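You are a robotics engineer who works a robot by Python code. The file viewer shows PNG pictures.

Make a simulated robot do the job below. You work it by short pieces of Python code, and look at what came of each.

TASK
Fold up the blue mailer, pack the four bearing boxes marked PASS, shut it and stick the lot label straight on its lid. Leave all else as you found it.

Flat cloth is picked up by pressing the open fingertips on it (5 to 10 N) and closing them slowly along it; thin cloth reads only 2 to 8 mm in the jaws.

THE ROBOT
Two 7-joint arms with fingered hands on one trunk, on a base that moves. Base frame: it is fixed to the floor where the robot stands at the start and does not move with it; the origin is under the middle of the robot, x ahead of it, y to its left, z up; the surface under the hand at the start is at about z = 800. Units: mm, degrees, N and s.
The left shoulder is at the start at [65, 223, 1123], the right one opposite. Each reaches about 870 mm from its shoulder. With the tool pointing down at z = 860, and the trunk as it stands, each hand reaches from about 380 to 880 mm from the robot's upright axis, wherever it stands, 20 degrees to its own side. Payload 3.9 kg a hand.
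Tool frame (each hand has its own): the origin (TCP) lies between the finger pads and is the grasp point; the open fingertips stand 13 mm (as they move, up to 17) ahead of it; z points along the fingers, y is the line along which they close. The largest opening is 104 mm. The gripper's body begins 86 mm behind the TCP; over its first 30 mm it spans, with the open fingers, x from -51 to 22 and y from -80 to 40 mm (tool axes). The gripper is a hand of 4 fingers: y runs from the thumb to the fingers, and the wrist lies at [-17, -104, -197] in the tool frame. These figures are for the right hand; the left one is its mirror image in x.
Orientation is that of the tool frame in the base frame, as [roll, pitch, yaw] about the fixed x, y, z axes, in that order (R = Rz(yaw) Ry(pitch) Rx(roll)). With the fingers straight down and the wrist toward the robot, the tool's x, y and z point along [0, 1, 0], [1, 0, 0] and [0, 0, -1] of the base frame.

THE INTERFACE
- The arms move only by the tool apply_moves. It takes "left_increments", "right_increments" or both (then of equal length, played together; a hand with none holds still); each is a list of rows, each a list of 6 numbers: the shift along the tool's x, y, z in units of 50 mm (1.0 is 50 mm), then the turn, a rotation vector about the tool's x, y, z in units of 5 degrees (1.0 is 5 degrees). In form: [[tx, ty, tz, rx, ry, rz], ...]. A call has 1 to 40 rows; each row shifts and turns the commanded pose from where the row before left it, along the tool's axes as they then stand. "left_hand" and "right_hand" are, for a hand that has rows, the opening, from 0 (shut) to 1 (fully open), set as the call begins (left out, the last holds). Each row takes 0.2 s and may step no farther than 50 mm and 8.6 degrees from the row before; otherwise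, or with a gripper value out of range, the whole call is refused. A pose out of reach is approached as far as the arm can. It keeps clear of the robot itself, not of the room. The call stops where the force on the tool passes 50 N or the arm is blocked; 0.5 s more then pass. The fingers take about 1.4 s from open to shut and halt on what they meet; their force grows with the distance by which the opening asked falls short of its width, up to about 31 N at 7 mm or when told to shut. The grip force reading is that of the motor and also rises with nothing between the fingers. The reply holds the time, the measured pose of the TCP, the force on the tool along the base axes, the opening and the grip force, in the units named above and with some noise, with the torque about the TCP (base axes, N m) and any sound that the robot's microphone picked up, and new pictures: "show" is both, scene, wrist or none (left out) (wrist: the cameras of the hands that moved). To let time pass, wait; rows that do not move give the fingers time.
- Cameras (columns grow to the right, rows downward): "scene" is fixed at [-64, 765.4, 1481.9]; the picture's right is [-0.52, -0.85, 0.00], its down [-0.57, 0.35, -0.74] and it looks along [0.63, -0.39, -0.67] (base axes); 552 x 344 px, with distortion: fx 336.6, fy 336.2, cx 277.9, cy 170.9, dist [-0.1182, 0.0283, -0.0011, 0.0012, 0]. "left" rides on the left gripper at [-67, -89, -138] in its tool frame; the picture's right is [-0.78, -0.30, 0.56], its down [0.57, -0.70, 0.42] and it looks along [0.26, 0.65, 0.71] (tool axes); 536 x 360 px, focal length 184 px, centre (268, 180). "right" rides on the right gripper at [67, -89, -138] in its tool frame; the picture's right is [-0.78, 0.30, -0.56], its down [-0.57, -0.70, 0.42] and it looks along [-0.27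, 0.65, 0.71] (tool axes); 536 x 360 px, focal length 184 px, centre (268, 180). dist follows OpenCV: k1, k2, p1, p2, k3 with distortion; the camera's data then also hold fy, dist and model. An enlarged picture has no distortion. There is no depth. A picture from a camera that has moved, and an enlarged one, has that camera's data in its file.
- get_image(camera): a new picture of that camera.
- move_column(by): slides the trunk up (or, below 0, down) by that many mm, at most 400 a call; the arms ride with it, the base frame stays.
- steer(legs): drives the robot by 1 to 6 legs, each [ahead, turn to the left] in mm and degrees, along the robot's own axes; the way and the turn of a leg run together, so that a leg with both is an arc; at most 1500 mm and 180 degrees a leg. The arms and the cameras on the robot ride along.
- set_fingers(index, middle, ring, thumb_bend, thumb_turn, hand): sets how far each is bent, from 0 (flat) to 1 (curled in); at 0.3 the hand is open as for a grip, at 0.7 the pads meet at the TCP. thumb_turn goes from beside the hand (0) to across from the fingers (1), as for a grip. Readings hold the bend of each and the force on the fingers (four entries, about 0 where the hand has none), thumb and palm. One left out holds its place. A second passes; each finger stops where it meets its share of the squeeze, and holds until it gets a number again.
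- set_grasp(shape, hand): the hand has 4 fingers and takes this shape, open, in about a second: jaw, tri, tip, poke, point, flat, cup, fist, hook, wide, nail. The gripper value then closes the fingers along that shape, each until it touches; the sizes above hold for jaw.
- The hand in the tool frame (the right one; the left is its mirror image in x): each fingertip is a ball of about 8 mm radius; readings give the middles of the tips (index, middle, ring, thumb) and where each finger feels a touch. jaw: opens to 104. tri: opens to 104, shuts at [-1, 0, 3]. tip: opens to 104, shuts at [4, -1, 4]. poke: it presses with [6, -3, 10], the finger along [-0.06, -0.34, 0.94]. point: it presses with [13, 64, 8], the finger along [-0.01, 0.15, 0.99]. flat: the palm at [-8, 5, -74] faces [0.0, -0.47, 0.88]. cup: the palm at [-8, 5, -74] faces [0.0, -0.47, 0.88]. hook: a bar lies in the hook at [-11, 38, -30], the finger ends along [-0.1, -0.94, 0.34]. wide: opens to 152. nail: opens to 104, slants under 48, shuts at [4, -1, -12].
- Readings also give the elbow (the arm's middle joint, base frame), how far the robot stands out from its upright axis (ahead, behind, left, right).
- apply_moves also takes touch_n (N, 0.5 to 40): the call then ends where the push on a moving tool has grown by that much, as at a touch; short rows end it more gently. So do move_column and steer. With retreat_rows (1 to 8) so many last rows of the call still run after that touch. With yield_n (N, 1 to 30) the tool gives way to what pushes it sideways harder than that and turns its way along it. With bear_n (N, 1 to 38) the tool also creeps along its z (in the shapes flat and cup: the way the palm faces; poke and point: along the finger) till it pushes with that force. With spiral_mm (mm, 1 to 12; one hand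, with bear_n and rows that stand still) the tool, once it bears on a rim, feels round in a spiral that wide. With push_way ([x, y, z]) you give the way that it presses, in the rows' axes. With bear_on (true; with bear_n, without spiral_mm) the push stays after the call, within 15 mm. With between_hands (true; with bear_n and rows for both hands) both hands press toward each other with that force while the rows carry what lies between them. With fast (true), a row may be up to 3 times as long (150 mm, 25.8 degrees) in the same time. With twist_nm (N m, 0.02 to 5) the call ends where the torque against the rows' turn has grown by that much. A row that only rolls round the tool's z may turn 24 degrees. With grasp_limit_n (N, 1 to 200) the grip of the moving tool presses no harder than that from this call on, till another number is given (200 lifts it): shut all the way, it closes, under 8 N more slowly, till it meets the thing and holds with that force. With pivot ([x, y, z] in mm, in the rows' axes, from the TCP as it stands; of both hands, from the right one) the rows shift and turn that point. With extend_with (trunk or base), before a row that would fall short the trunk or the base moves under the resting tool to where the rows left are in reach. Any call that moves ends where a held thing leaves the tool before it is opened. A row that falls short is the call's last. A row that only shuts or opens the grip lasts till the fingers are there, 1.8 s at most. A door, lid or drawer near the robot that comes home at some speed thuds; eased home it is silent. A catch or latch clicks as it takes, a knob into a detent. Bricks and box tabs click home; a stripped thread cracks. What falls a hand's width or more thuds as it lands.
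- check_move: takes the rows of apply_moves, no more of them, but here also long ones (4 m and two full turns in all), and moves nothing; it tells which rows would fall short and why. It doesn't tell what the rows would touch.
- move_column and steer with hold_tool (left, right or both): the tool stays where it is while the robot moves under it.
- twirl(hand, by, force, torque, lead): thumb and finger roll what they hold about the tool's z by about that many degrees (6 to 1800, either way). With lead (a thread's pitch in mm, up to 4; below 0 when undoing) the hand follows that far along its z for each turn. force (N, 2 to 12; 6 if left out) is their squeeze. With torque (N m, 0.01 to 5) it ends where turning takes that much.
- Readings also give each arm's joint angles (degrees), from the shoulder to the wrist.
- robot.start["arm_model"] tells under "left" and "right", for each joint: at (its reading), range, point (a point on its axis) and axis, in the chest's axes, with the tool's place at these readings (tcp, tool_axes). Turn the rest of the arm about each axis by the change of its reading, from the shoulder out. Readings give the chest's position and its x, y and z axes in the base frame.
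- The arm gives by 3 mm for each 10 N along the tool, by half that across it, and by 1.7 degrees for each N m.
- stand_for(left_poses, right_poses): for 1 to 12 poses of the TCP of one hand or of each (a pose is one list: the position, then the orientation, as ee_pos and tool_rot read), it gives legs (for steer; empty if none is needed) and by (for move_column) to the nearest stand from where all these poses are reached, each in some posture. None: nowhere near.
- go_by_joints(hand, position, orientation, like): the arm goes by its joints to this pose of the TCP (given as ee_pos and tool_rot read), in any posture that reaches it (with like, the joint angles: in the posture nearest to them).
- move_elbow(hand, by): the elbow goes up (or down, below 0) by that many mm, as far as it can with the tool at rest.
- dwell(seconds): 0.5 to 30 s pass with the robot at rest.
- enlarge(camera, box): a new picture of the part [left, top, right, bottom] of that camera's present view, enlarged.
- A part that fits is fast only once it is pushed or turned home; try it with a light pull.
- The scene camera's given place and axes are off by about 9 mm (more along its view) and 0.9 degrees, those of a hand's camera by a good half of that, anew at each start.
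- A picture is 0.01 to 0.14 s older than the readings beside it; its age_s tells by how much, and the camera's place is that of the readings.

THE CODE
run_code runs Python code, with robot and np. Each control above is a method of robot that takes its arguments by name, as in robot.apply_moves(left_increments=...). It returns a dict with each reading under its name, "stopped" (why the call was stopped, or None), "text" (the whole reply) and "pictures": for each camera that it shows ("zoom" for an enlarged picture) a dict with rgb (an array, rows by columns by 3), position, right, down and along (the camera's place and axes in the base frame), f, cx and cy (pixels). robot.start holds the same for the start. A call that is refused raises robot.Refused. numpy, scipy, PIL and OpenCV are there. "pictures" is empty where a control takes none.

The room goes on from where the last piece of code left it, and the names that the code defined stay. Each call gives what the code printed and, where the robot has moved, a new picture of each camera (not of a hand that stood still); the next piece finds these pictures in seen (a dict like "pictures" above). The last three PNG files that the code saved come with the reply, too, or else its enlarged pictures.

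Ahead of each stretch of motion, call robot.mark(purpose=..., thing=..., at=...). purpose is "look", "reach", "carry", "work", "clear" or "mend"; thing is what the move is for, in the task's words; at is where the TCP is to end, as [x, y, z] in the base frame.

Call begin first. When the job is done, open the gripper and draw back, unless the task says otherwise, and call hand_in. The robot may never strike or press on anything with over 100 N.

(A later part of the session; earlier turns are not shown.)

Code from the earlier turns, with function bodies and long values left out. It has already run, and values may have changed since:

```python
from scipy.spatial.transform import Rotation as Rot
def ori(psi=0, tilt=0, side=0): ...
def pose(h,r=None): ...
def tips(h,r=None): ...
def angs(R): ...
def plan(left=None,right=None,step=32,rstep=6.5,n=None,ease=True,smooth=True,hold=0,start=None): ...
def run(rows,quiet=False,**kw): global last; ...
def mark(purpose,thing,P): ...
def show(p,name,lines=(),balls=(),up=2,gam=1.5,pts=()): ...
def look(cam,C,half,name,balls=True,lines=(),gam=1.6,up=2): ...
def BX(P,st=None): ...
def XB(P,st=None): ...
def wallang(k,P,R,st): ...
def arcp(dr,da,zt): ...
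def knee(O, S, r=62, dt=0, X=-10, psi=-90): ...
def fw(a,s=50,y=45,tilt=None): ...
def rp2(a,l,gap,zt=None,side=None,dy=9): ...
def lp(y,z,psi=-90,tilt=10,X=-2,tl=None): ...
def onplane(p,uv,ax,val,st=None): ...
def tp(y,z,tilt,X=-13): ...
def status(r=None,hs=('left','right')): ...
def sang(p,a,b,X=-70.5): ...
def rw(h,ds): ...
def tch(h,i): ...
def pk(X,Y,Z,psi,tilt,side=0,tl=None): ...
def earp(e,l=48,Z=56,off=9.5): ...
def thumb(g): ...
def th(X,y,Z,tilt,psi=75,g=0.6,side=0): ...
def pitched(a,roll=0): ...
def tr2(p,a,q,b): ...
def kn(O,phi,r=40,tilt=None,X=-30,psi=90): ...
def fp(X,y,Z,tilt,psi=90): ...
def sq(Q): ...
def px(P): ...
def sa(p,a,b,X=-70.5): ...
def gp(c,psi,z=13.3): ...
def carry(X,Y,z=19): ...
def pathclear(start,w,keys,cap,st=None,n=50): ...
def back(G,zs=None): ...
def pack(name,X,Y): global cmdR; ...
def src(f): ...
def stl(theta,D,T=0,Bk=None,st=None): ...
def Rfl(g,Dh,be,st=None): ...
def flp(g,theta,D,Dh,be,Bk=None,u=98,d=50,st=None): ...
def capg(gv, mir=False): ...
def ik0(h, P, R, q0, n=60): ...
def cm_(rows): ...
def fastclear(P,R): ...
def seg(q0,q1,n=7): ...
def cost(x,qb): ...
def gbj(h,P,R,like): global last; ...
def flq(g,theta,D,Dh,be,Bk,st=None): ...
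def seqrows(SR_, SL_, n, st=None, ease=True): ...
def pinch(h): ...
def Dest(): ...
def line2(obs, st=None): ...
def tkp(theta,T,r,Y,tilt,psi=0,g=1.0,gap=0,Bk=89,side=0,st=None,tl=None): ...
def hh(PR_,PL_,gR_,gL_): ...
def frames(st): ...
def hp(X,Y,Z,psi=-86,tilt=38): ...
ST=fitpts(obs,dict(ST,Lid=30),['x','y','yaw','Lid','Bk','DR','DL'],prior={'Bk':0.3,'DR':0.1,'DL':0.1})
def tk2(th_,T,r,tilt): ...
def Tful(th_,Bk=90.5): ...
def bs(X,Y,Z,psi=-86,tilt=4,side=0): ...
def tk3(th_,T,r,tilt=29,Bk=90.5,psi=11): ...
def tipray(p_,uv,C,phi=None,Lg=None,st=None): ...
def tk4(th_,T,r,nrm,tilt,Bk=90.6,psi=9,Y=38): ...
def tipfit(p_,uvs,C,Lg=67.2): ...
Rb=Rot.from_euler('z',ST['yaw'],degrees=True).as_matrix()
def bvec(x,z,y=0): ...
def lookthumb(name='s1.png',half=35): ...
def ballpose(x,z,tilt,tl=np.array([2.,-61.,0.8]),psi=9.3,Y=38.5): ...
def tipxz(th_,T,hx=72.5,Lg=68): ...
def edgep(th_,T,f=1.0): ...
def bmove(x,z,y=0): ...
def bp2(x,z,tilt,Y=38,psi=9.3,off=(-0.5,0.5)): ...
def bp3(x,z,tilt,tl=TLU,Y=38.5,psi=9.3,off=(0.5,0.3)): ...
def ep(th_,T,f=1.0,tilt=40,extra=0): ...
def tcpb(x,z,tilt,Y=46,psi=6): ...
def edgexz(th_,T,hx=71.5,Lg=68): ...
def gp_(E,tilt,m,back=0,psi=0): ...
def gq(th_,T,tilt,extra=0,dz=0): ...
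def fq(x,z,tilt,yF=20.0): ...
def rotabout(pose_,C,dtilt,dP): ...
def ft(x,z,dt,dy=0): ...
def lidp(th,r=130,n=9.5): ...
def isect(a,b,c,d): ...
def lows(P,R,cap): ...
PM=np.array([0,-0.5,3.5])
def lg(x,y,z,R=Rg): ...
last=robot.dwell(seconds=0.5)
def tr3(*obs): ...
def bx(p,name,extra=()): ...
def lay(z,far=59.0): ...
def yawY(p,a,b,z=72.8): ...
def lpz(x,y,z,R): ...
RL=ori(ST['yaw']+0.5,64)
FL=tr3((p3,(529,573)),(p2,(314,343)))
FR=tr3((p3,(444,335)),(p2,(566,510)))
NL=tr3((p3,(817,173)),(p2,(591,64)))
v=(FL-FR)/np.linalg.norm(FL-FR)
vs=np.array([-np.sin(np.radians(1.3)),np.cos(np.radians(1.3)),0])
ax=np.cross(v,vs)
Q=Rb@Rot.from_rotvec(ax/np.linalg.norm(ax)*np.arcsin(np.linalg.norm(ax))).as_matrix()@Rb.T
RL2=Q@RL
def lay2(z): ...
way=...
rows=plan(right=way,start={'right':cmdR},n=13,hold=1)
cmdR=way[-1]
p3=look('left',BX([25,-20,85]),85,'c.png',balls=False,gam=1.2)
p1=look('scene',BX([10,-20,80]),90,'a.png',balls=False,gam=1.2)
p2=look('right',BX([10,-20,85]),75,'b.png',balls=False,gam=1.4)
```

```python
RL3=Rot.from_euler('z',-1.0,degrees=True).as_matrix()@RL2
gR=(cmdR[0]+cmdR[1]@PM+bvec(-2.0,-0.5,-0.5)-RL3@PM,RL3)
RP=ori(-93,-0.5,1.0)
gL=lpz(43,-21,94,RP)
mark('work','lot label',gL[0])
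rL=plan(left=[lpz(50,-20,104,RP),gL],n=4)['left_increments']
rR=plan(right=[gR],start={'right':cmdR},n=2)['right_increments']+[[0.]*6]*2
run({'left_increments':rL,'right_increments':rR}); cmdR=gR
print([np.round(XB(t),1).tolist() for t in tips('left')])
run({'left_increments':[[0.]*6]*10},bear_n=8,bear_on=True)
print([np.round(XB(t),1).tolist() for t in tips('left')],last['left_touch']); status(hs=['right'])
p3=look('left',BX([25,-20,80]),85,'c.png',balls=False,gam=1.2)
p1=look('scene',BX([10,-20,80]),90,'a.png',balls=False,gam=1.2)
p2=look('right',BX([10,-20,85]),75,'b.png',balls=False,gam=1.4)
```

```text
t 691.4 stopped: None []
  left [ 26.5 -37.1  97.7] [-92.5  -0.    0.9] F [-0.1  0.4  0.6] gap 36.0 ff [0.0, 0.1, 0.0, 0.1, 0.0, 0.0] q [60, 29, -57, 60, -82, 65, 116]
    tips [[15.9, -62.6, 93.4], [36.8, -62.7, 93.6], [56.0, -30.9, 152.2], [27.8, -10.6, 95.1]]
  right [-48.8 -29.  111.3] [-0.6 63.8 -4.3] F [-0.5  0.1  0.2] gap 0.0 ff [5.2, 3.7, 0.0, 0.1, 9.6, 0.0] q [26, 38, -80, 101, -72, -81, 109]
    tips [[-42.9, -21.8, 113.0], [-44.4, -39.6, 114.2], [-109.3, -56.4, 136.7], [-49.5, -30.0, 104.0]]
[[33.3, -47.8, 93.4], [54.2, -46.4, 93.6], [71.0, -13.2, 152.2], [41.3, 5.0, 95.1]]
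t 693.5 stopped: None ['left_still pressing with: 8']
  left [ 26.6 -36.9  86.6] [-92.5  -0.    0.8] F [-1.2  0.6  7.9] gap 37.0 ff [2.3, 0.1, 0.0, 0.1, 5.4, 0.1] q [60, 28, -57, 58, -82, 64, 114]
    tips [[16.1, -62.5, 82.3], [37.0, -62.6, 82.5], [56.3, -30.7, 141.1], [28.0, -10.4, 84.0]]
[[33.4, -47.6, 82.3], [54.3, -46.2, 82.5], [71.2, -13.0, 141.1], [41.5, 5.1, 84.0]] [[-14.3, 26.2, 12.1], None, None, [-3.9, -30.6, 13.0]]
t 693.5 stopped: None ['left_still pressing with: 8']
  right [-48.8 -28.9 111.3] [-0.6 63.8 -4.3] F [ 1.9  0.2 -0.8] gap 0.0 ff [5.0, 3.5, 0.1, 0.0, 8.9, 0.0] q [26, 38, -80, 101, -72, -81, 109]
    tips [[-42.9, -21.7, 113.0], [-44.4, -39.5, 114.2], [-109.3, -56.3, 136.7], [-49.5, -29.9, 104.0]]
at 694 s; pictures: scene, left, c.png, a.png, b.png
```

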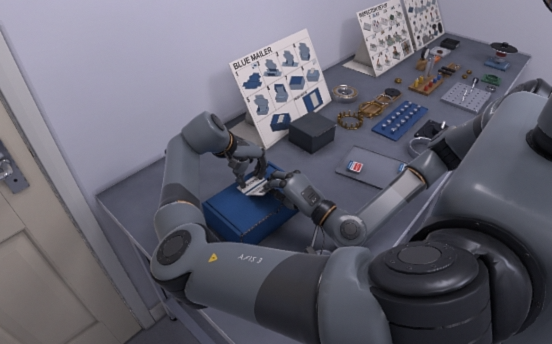

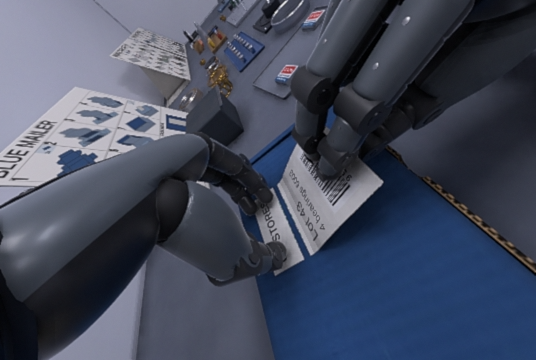

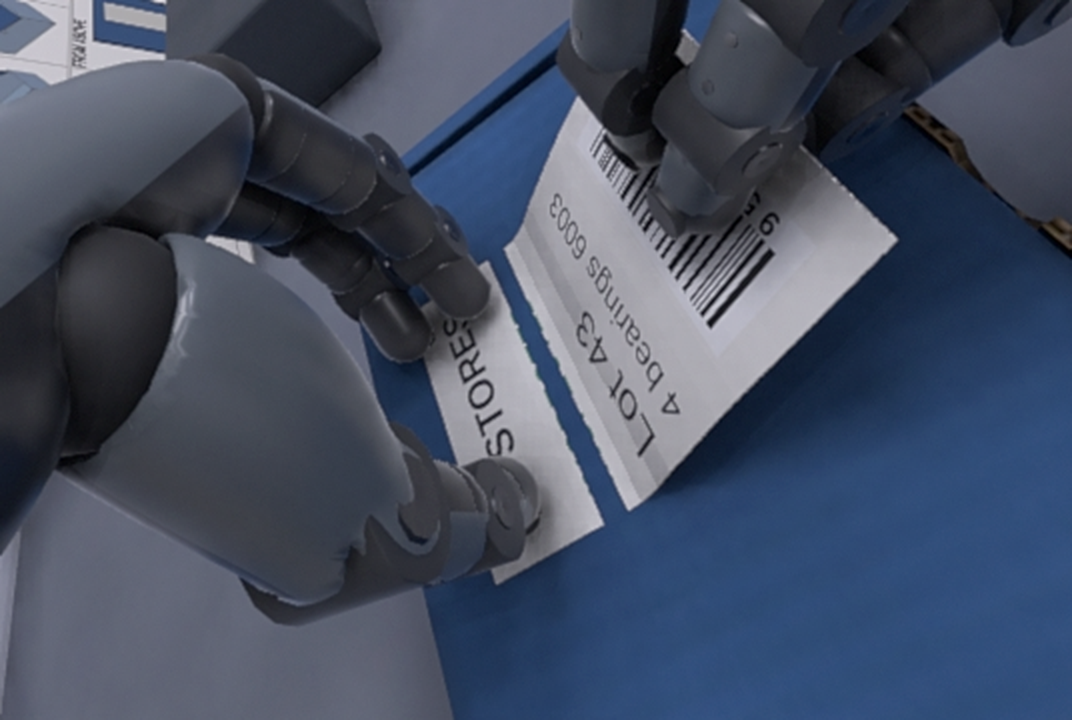

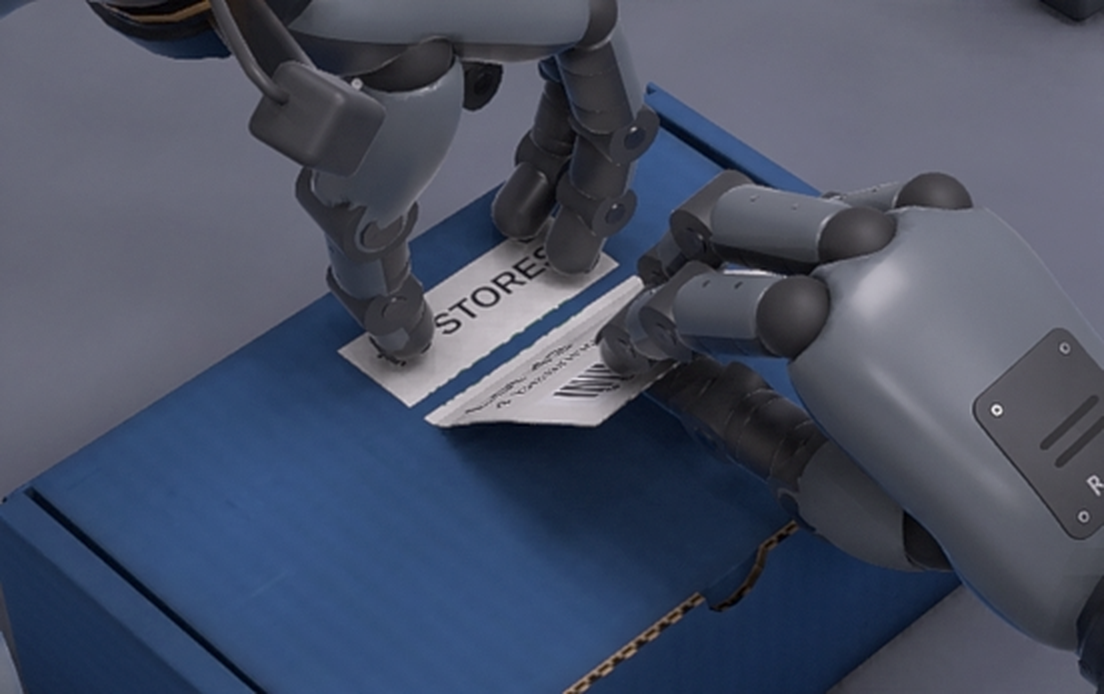

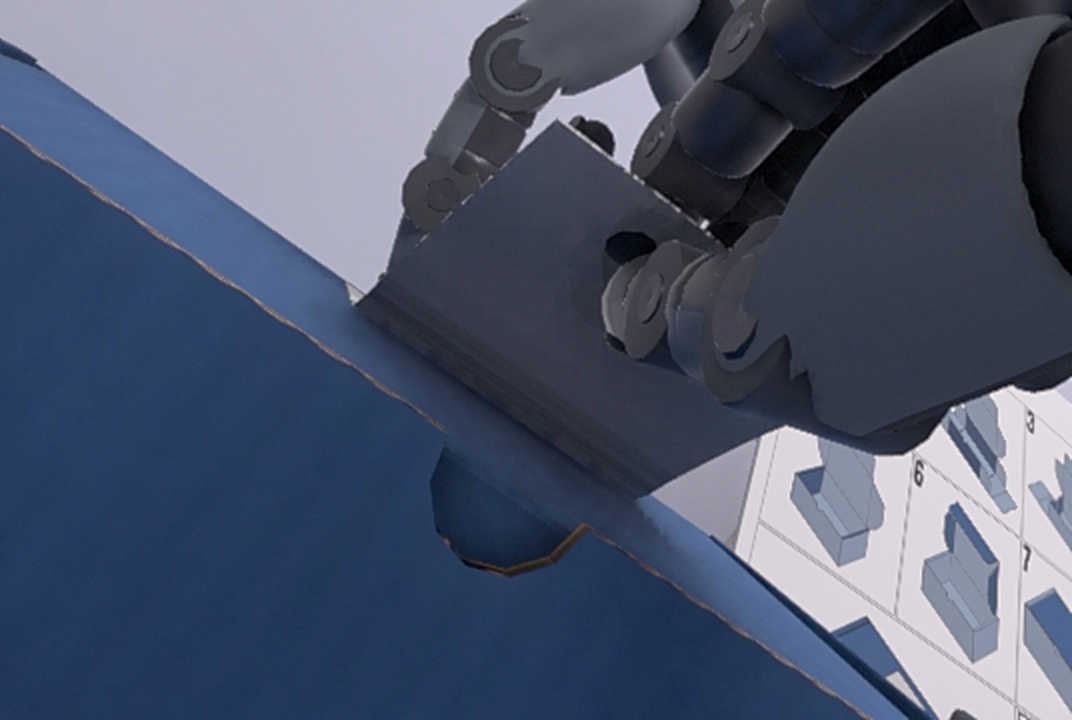

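```python
yawY(p3,(428,372),(497,583)); yawY(p3,(488,262),(604,523)); yawY(p3,(505,247),(631,509)); yawY(p1,(508,239),(338,351))
mark('clear','lot label',cmdR[0])
run({'right_increments':[[0.]*6]*5},right_hand=0.17)
print(last['right_fingertips'],last['right_touch'],last['right_bend'],last['right_grip_force']); status(hs=['left'])
p3=look('left',BX([10,-20,85]),85,'c.png',balls=False,gam=1.2)
p1=look('scene',BX([10,-20,80]),90,'a.png',balls=False,gam=1.2)
p2=look('right',BX([-10,-20,90]),60,'b.png',balls=False,gam=1.4)
```

```text
[ 58.8 -38.8  72.8] [56.8 17.9 72.8] len 56.8 yaw 1.99
[ 29.9 -58.4  72.8] [27.7 17.3 72.8] len 75.7 yaw 1.66
[ 23.4 -59.3  72.8] [20.9 17.3 72.8] len 76.7 yaw 1.85
[ 55.6 -43.2  72.8] [53.4 18.2 72.8] len 61.5 yaw 2.1
t 696.6 stopped: None ['left_still pressing with: 8']
  right [-48.4 -28.6 110.9] [-0.7 63.9 -4.3] F [ 0.1 -0.3 -0.1] gap 18.7 ff [0.0, 0.0, 0.0, 0.0, 0.3, 0.0] q [26, 38, -80, 101, -72, -81, 109]
    tips [[-38.3, -20.0, 123.1], [-37.1, -39.2, 125.0], [-100.0, -57.3, 130.2], [-53.8, -31.2, 93.6]]
[[7.8, 15.9, 3.3], [-11.5, 17.0, 4.4], [-30.7, -7.2, -53.5], [-1.3, -18.0, 2.9]] [None, None, None, [-0.8, -11.7, 5.7]] [0.64, 0.63, 0.95, 0.63, 1.0] 0.1
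t 696.6 stopped: None ['left_still pressing with: 8']
  left [ 26.8 -36.2  86.3] [-92.5   0.1   0.9] F [-0.6  0.2  5.3] gap 34.1 ff [4.0, 0.1, 0.0, 0.0, 2.2, 0.0] q [60, 28, -57, 58, -82, 64, 114]
    tips [[16.5, -59.3, 83.4], [36.7, -59.2, 83.6], [56.5, -30.2, 142.4], [28.1, -14.5, 83.7]]
at 697 s; pictures: scene, right, left, c.png, a.png, b.png
```

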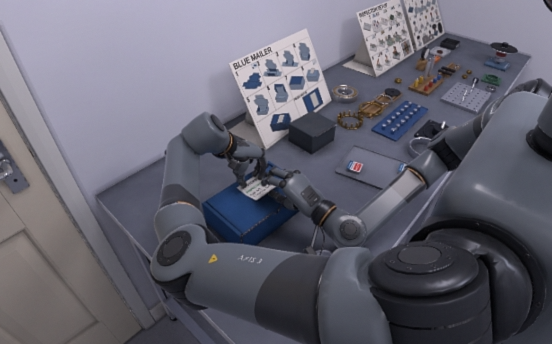

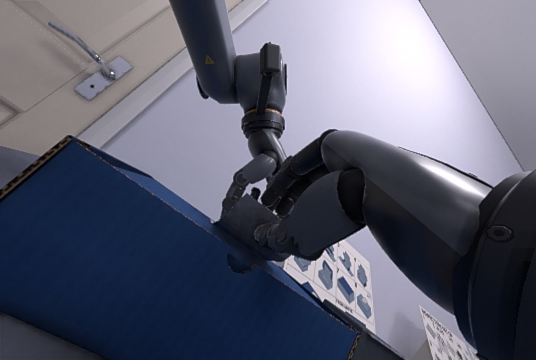

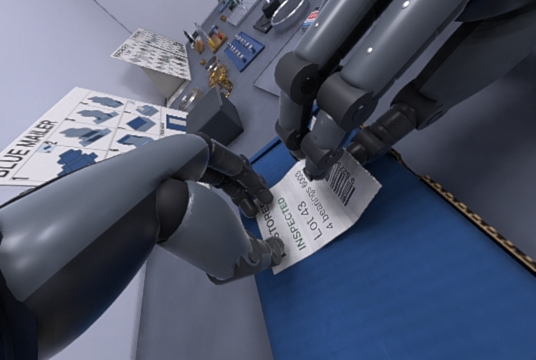

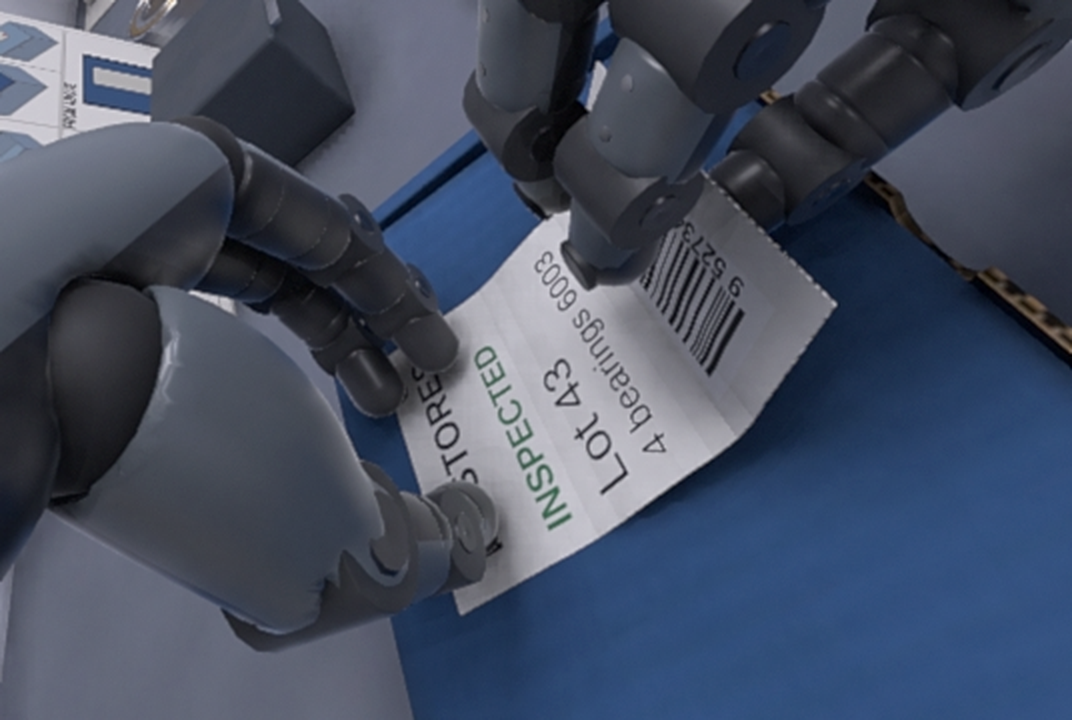

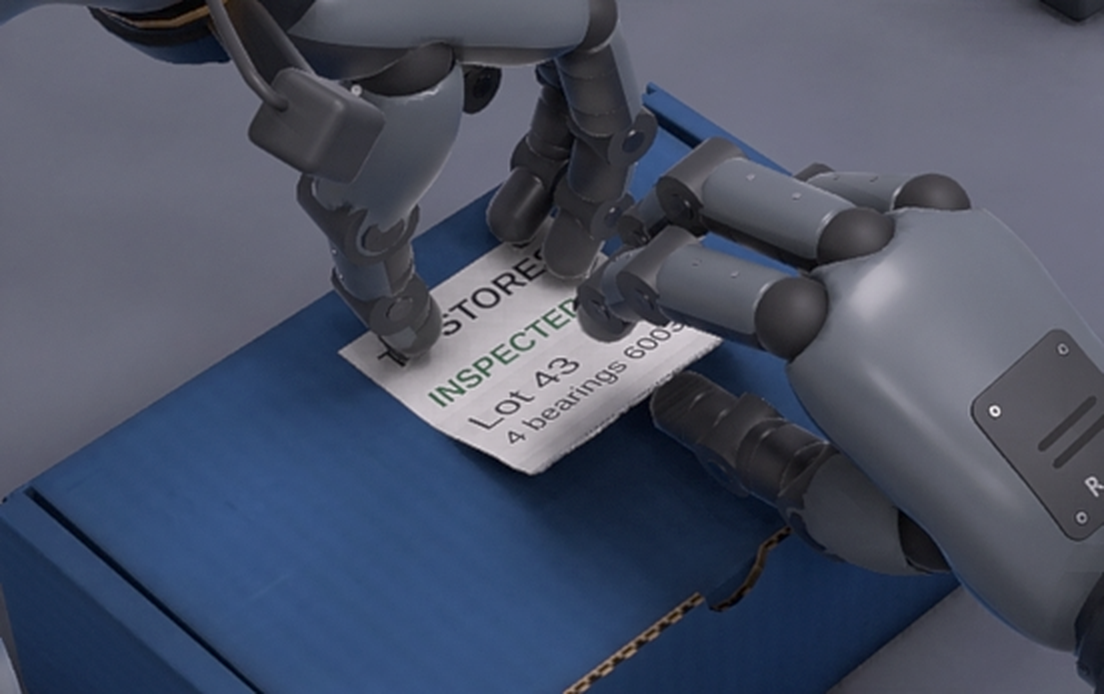

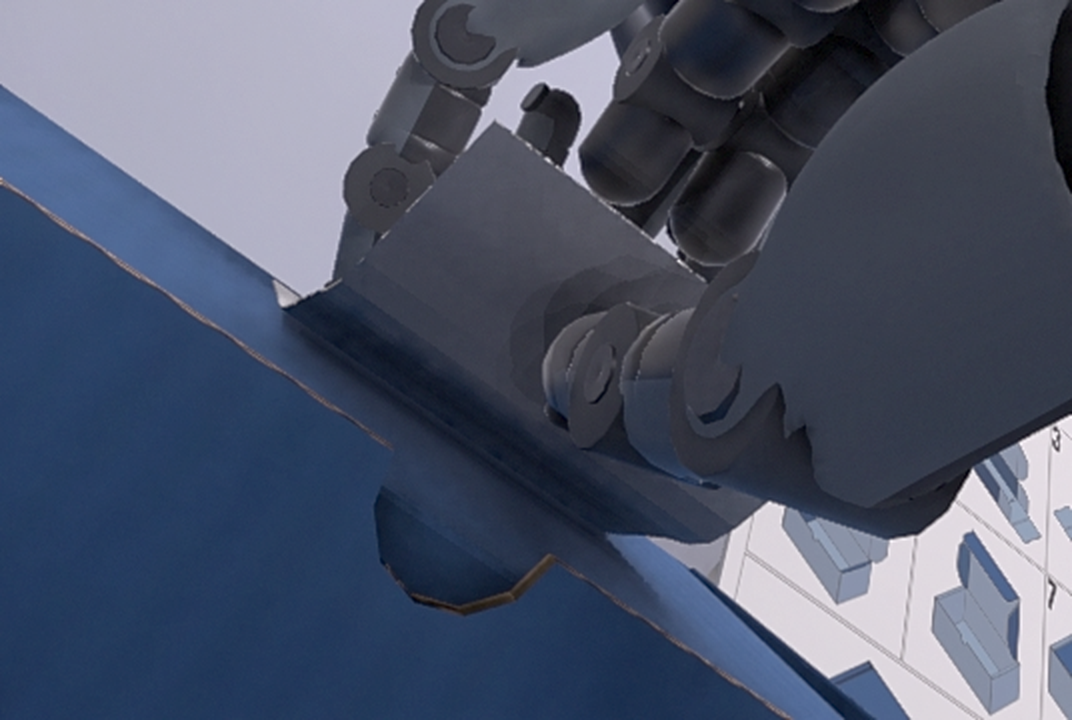

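```python
way=[(cmdR[0]+bvec(-20,1),cmdR[1]),(cmdR[0]+bvec(-55,5),cmdR[1])]
mark('clear','lot label',way[-1][0])
rows=plan(right=way,start={'right':cmdR},n=8,ease=False)
run(rows,touch_n=2.0)
if last['stopped'] is None: cmdR=way[-1]
print(last['right_touch']); status(hs=['left'])
p3=look('left',BX([0,-20,75]),85,'c.png',balls=False,gam=1.2)
p1=look('scene',BX([0,-20,75]),90,'a.png',balls=False,gam=1.2)
p2=look('right',BX([-10,-20,78]),60,'b.png',balls=False,gam=1.4)
```

```text
t 697.3 stopped: stopped in row 1 (left hand): the held thing left the tool; the commanded pose is now the measured one ['left_still pressing with: 8', 'stopped in row 1 (left hand): the held thing left the tool; the commanded pose is now the measured one']
  right [-48.4 -28.6 111.5] [-0.7 63.9 -4.3] F [-0.3 -0.4 -0.5] gap 20.2 ff [0.1, 0.0, 0.1, 0.0, 0.1, 0.0] q [26, 38, -80, 101, -72, -81, 109]
    tips [[-38.3, -20.0, 123.7], [-37.1, -39.2, 125.6], [-100.0, -57.3, 130.8], [-53.3, -29.7, 93.8]]
Traceback (most recent call last):
  File "code324", line 6, in <module>
    print(last['right_touch']); status(hs=['left'])
          ~~~~^^^^^^^^^^^^^^^
KeyError: 'right_touch'
at 697 s; pictures: scene
```

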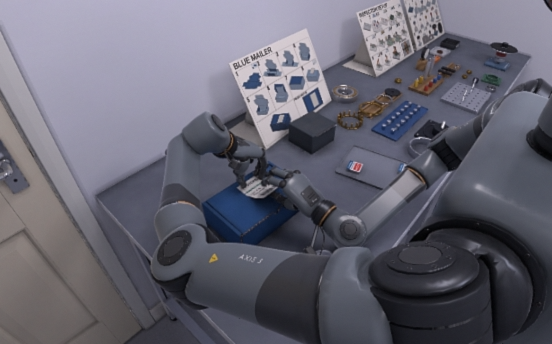

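```python
print(last['text'])
status()
p3=look('left',BX([0,-20,75]),85,'c.png',balls=False,gam=1.2)
p1=look('scene',BX([0,-20,75]),90,'a.png',balls=False,gam=1.2)
p2=look('right',BX([-10,-20,85]),60,'b.png',balls=False,gam=1.4)
```

```text
time: 697.3
left_ee_pos: [525.7, 498.6, 889.2]
left_tool_rot: [-179.9, -1.1, 15.4]
left_wrist_force: [-0.9, -0.3, 10.3]
left_still pressing with: 8
left_torque: [-0.05, 0.0, -0.01]
left_finger_gap: 35.5
left_grip_force: 0.0
left_shape: tri
left_bend: [0.56, 0.57, 0.95, 0.56, 1.0]
left_finger forces: [4.0, 1.9, 0.0, 0.1, 3.8, 0.1]
left_fingertips: [[-8.2, 26.4, 3.5], [11.0, 24.9, 4.5], [30.2, -7.5, -53.3], [0.2, -25.7, 3.0]]
left_touch: [[-12.4, 27.5, 13.1], [12.0, 23.3, 11.6], -, [-4.3, -29.9, 13.1]]
left_joint angles: [59.6, 27.8, -57.4, 58.2, -82.3, 63.8, 114.3]
left_elbow: [197.4, 738.6, 1103.8]
right_ee_pos: [451.7, 485.1, 914.9]
right_tool_rot: [116.1, 4.3, 107.4]
right_wrist_force: [-0.1, -0.5, -0.5]
right_torque: [0.01, 0.03, 0.01]
right_finger_gap: 20.2
right_grip_force: 0.1
right_shape: tri
right_bend: [0.64, 0.63, 0.95, 0.62, 1.0]
right_finger forces: [0.1, 0.0, 0.1, 0.0, 0.1, 0.0]
right_fingertips: [[7.8, 15.9, 3.3], [-11.5, 17.0, 4.4], [-30.7, -7.2, -53.5], [0.2, -18.0, 3.4]]
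right_joint angles: [25.7, 38.0, -79.9, 101.0, -72.2, -81.1, 109.1]
right_elbow: [269.3, 72.2, 996.5]
right joints allow a turn about the tool's z of: [110.0, -210.0]
trunk travel left (down, up): [-666.0, 274.0]
robot x, y, heading: [-40.2, 358.4, 18.1]
stands out: [681.0, 240.0, 363.0, 432.0]
chest position: [-41.3, 356.8, 1212.8]
chest axes: [[0.95, 0.3123, 0.0008], [-0.3123, 0.95, 0.0], [-0.0008, -0.0003, 1.0]]
stopped in row 1 (left hand): the held thing left the tool; the commanded pose is now the measured one
t 697.3 stopped: stopped in row 1 (left hand): the held thing left the tool; the commanded pose is now the measured one ['left_still pressing with: 8', 'stopped in row 1 (left hand): the held thing left the tool; the commanded pose is now the measured one']
  left [ 26.1 -38.8  85.8] [-92.7  -0.1   1.1] F [-0.9 -0.  10.3] gap 35.5 ff [4.0, 1.9, 0.0, 0.1, 3.8, 0.1] q [60, 28, -57, 58, -82, 64, 114]
    tips [[16.7, -64.8, 82.1], [36.0, -64.2, 81.4], [55.6, -32.8, 139.6], [27.6, -13.2, 82.8]]
  right [-48.4 -28.6 111.5] [-0.7 63.9 -4.3] F [-0.3 -0.4 -0.5] gap 20.2 ff [0.1, 0.0, 0.1, 0.0, 0.1, 0.0] q [26, 38, -80, 101, -72, -81, 109]
    tips [[-38.3, -20.0, 123.7], [-37.1, -39.2, 125.6], [-100.0, -57.3, 130.8], [-53.3, -29.7, 93.8]]
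at 697 s; pictures: c.png, a.png, b.png
```

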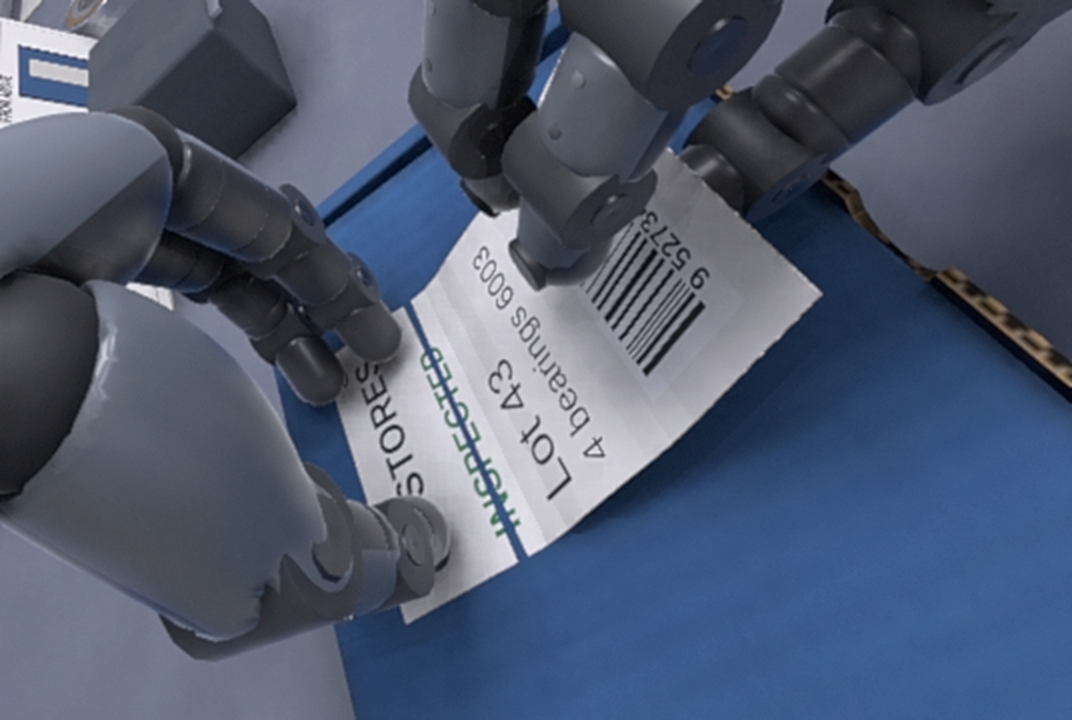

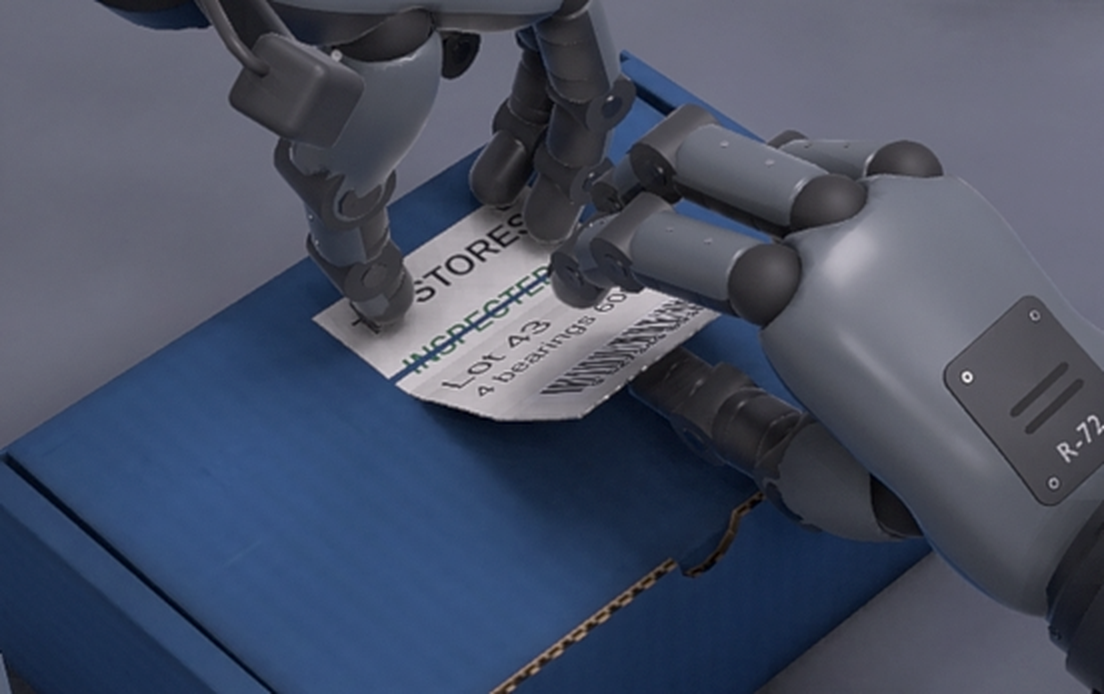

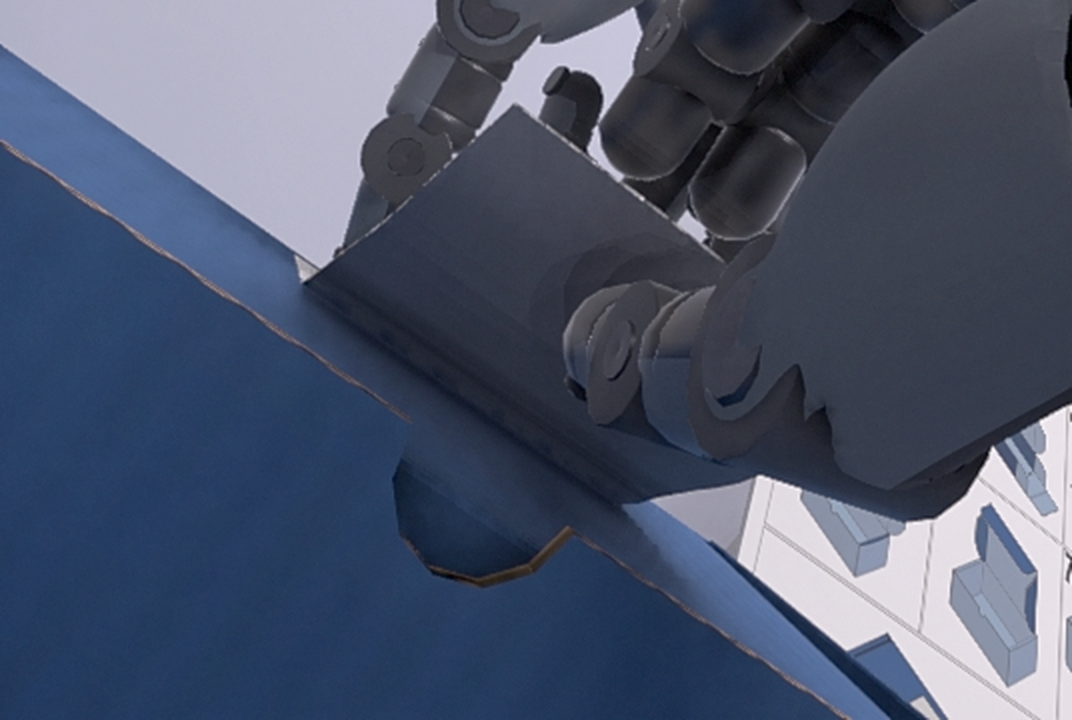

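```python
P0,R0_=pose('right')
way=[(P0+bvec(-20,1),R0_),(P0+bvec(-55,5),R0_)]
mark('clear','lot label',way[-1][0])
rows=plan(right=way,n=8,ease=False)
run(rows,touch_n=2.5)
if last['stopped'] is None: cmdR=way[-1]
print(last.get('right_touch')); status(hs=['left'])
p3=look('left',BX([0,-20,75]),85,'c.png',balls=False,gam=1.2)
p1=look('scene',BX([0,-20,75]),90,'a.png',balls=False,gam=1.2)
p2=look('right',BX([-10,-20,78]),60,'b.png',balls=False,gam=1.4)
```

```text
t 700.2 stopped: None ['left_still pressing with: 8']
  right [-103.7  -25.1  116.8] [-0.6 63.9 -4.2] F [ 0.4  0.5 -0.2] gap 20.2 ff [0.1, 0.0, 0.0, 0.0, 0.0, 0.1] q [22, 39, -83, 107, -76, -86, 106]
    tips [[-92.6, -15.3, 129.5], [-92.4, -35.8, 130.9], [-155.2, -53.9, 136.0], [-108.6, -26.2, 99.1]]
None
t 700.2 stopped: None ['left_still pressing with: 8']
  left [ 26.1 -39.2  86. ] [-92.7  -0.    1.2] F [-1.8 -0.8  7.6] gap 36.1 ff [0.0, 5.9, 0.0, 0.0, 1.7, 0.0] q [60, 28, -57, 58, -82, 64, 114]
    tips [[16.7, -65.2, 82.3], [35.6, -65.9, 82.7], [55.5, -33.1, 139.9], [27.6, -13.6, 83.0]]
at 700 s; pictures: scene, right, c.png, a.png, b.png
```

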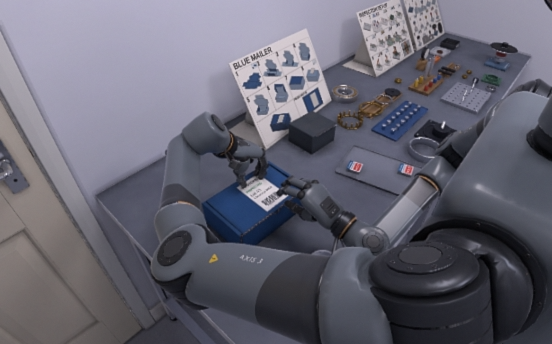

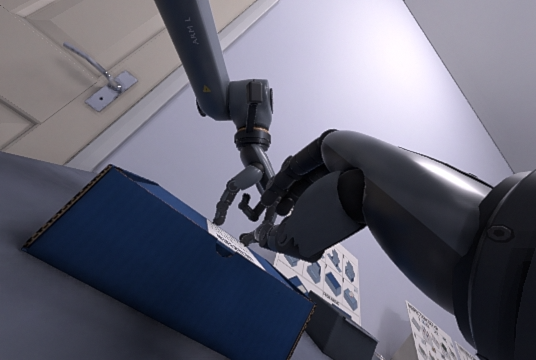

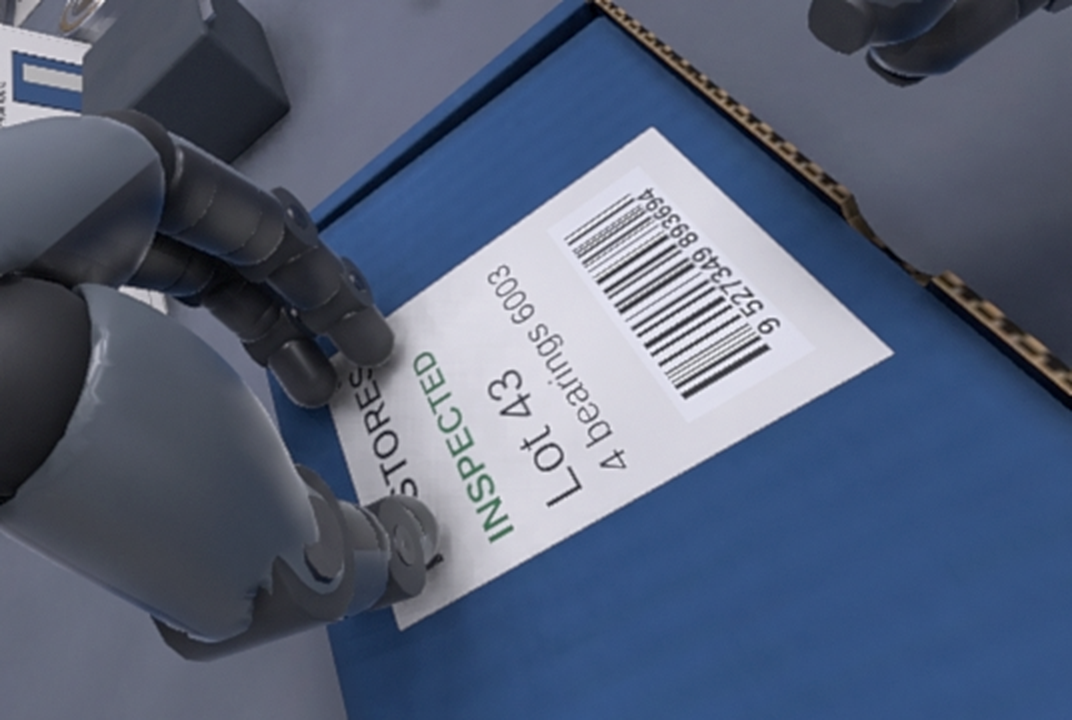

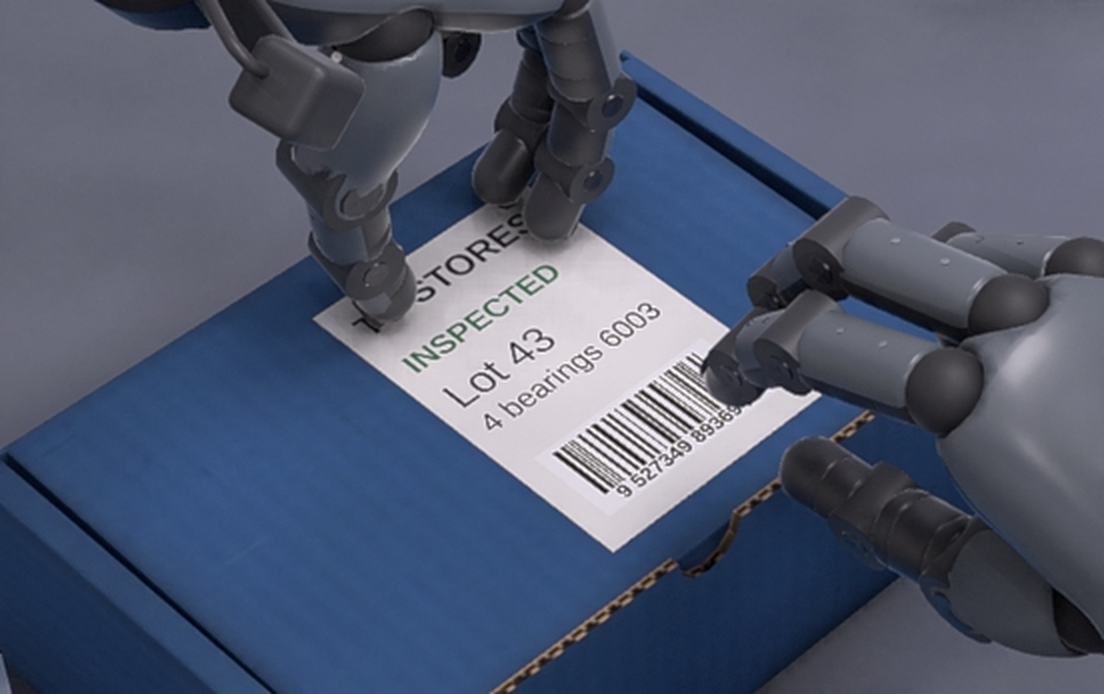

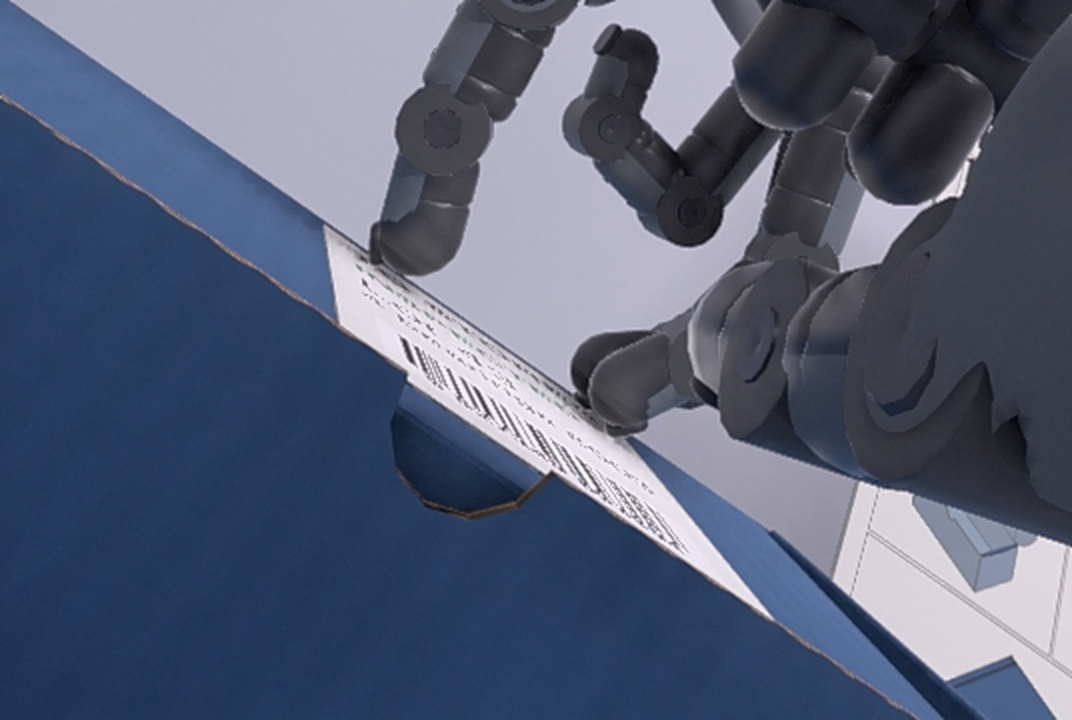

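```python
Rf=ori(ST['yaw']+4,52)
way=[lg(-125,-55,125,ori(-0.5,60,-2)),lg(-165,-150,150,Rf)]
mark('clear','lot label',way[-1][0])
rows=plan(right=way,start={'right':cmdR},step=28)
print(cm_(rows))
run(rows,right_hand=1.0,grasp_limit_n=200); cmdR=way[-1]
pA=look('scene',BX([0,-10,70]),110,None)
PL,RLl=pose('left'); dirw=Rot.from_euler('z',ST['yaw']+1.5,degrees=True).apply([-1,0,0])
g=(PL+14*dirw,RLl)
mark('work','lot label',g[0])
rows=plan(left=[g],n=4,ease=False)
run(rows,bear_n=6)
print([np.round(XB(t),1).tolist() for t in tips('left')],last.get('left_touch'))
p1=look('scene',BX([0,-10,70]),110,'a.png',balls=False,gam=1.2)
show(pA,'b.png',gam=1.2)
```

```text
every row is in reach
t 702.1 stopped: None ['left_still pressing with: 8']
  right [-192.1 -151.2  153.3] [ 0.1 52.1  0.4] F [ 0.1 -0.6  0.3] gap 96.5 ff [0.1, 0.0, 0.0, 0.0, 0.0, 0.0] q [10, 74, -85, 138, -75, -85, 115]
    tips [[-153.7, -139.8, 198.3], [-152.9, -162.3, 197.1], [-238.7, -182.1, 180.2], [-228.9, -151.3, 105.0]]
t 704.1 stopped: None []
  left [ 13.3 -36.2  86.7] [-92.6  -0.1   1.3] F [ 2.  -0.7  4.3] gap 38.4 ff [0.0, 4.3, 0.0, 0.0, 0.5, 0.0] q [58, 30, -58, 63, -83, 63, 117]
    tips [[4.0, -62.2, 82.9], [22.9, -62.9, 83.4], [42.6, -30.1, 140.6], [14.1, -7.5, 84.0]]
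[[21.4, -48.3, 82.9], [40.2, -47.5, 83.4], [57.5, -13.5, 140.6], [27.4, 7.0, 84.0]] [None, [12.9, 24.6, 13.3], None, [-5.3, -32.5, 12.6]]
at 705 s; pictures: scene, right, left, a.png, b.png
```

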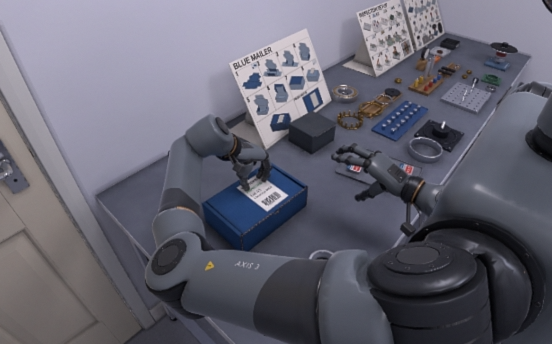

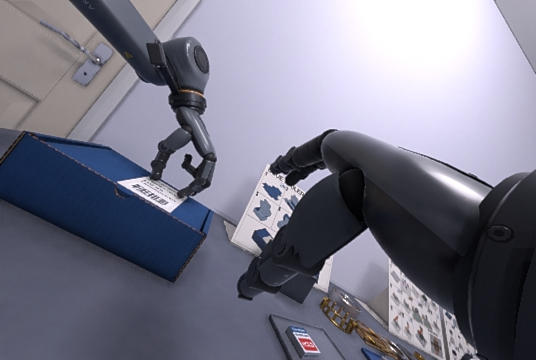

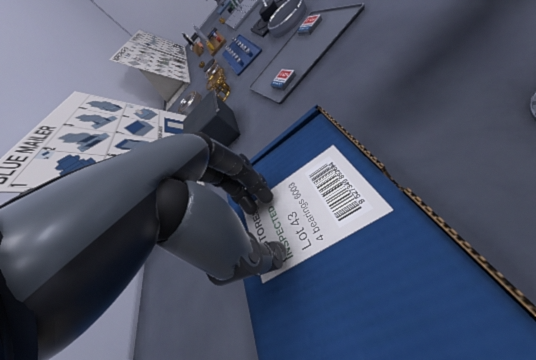

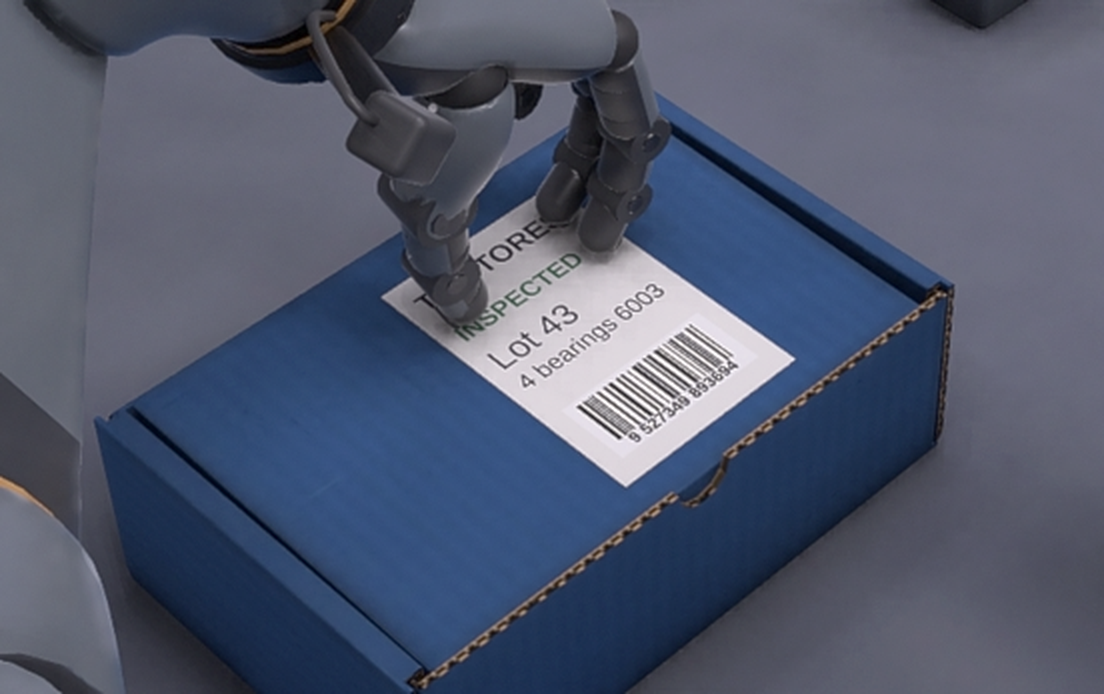

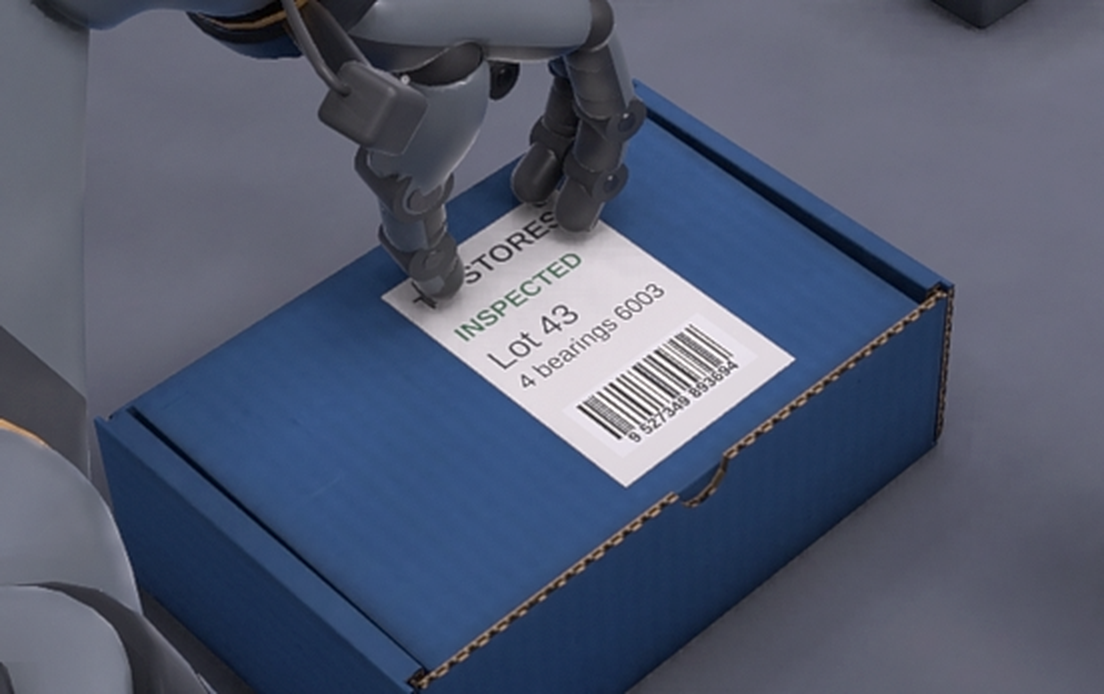

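```python
RW2=ori(-92.6,0.5,3.2)
P0,R0_=pose('left'); c=P0+R0_@np.array([0,0,13])
def wp_(d,dz,dy=0,R=RW2): return (c+d*dirw+np.array([0,dy,dz])-R@np.array([0,0,13]),R)
way=[wp_(12,-0.4,-0.5),wp_(71,-2.6,-1)]
mark('work','lot label',way[-1][0])
rows=plan(left=way,n=18,ease=False,smooth=False,hold=2)
run(rows,bear_n=6)
print([np.round(XB(t),1).tolist() for t in tips('left')],last.get('left_touch'))
p1=look('scene',BX([0,-10,70]),110,'a.png',balls=False,gam=1.2)
p2=look('right',BX([-30,-10,72]),90,'b.png',balls=False,gam=1.4)
```

```text
t 710.0 stopped: None []
  left [-59.4 -33.5  83.3] [-92.8   0.    2.9] F [0.5 0.3 5.4] gap 37.5 ff [0.0, 0.0, 0.0, 0.0, 5.0, 0.0] q [53, 39, -60, 85, -89, 58, 128]
    tips [[-69.6, -60.2, 79.1], [-49.8, -60.2, 80.3], [-31.6, -27.3, 138.0], [-57.0, -6.9, 80.6]]
[[-52.2, -51.6, 79.1], [-32.4, -50.2, 80.3], [-16.6, -16.1, 138.0], [-43.5, 2.4, 80.6]] [None, None, None, [-3.4, -29.3, 12.4]]
at 712 s; pictures: scene, left, a.png, b.png
```

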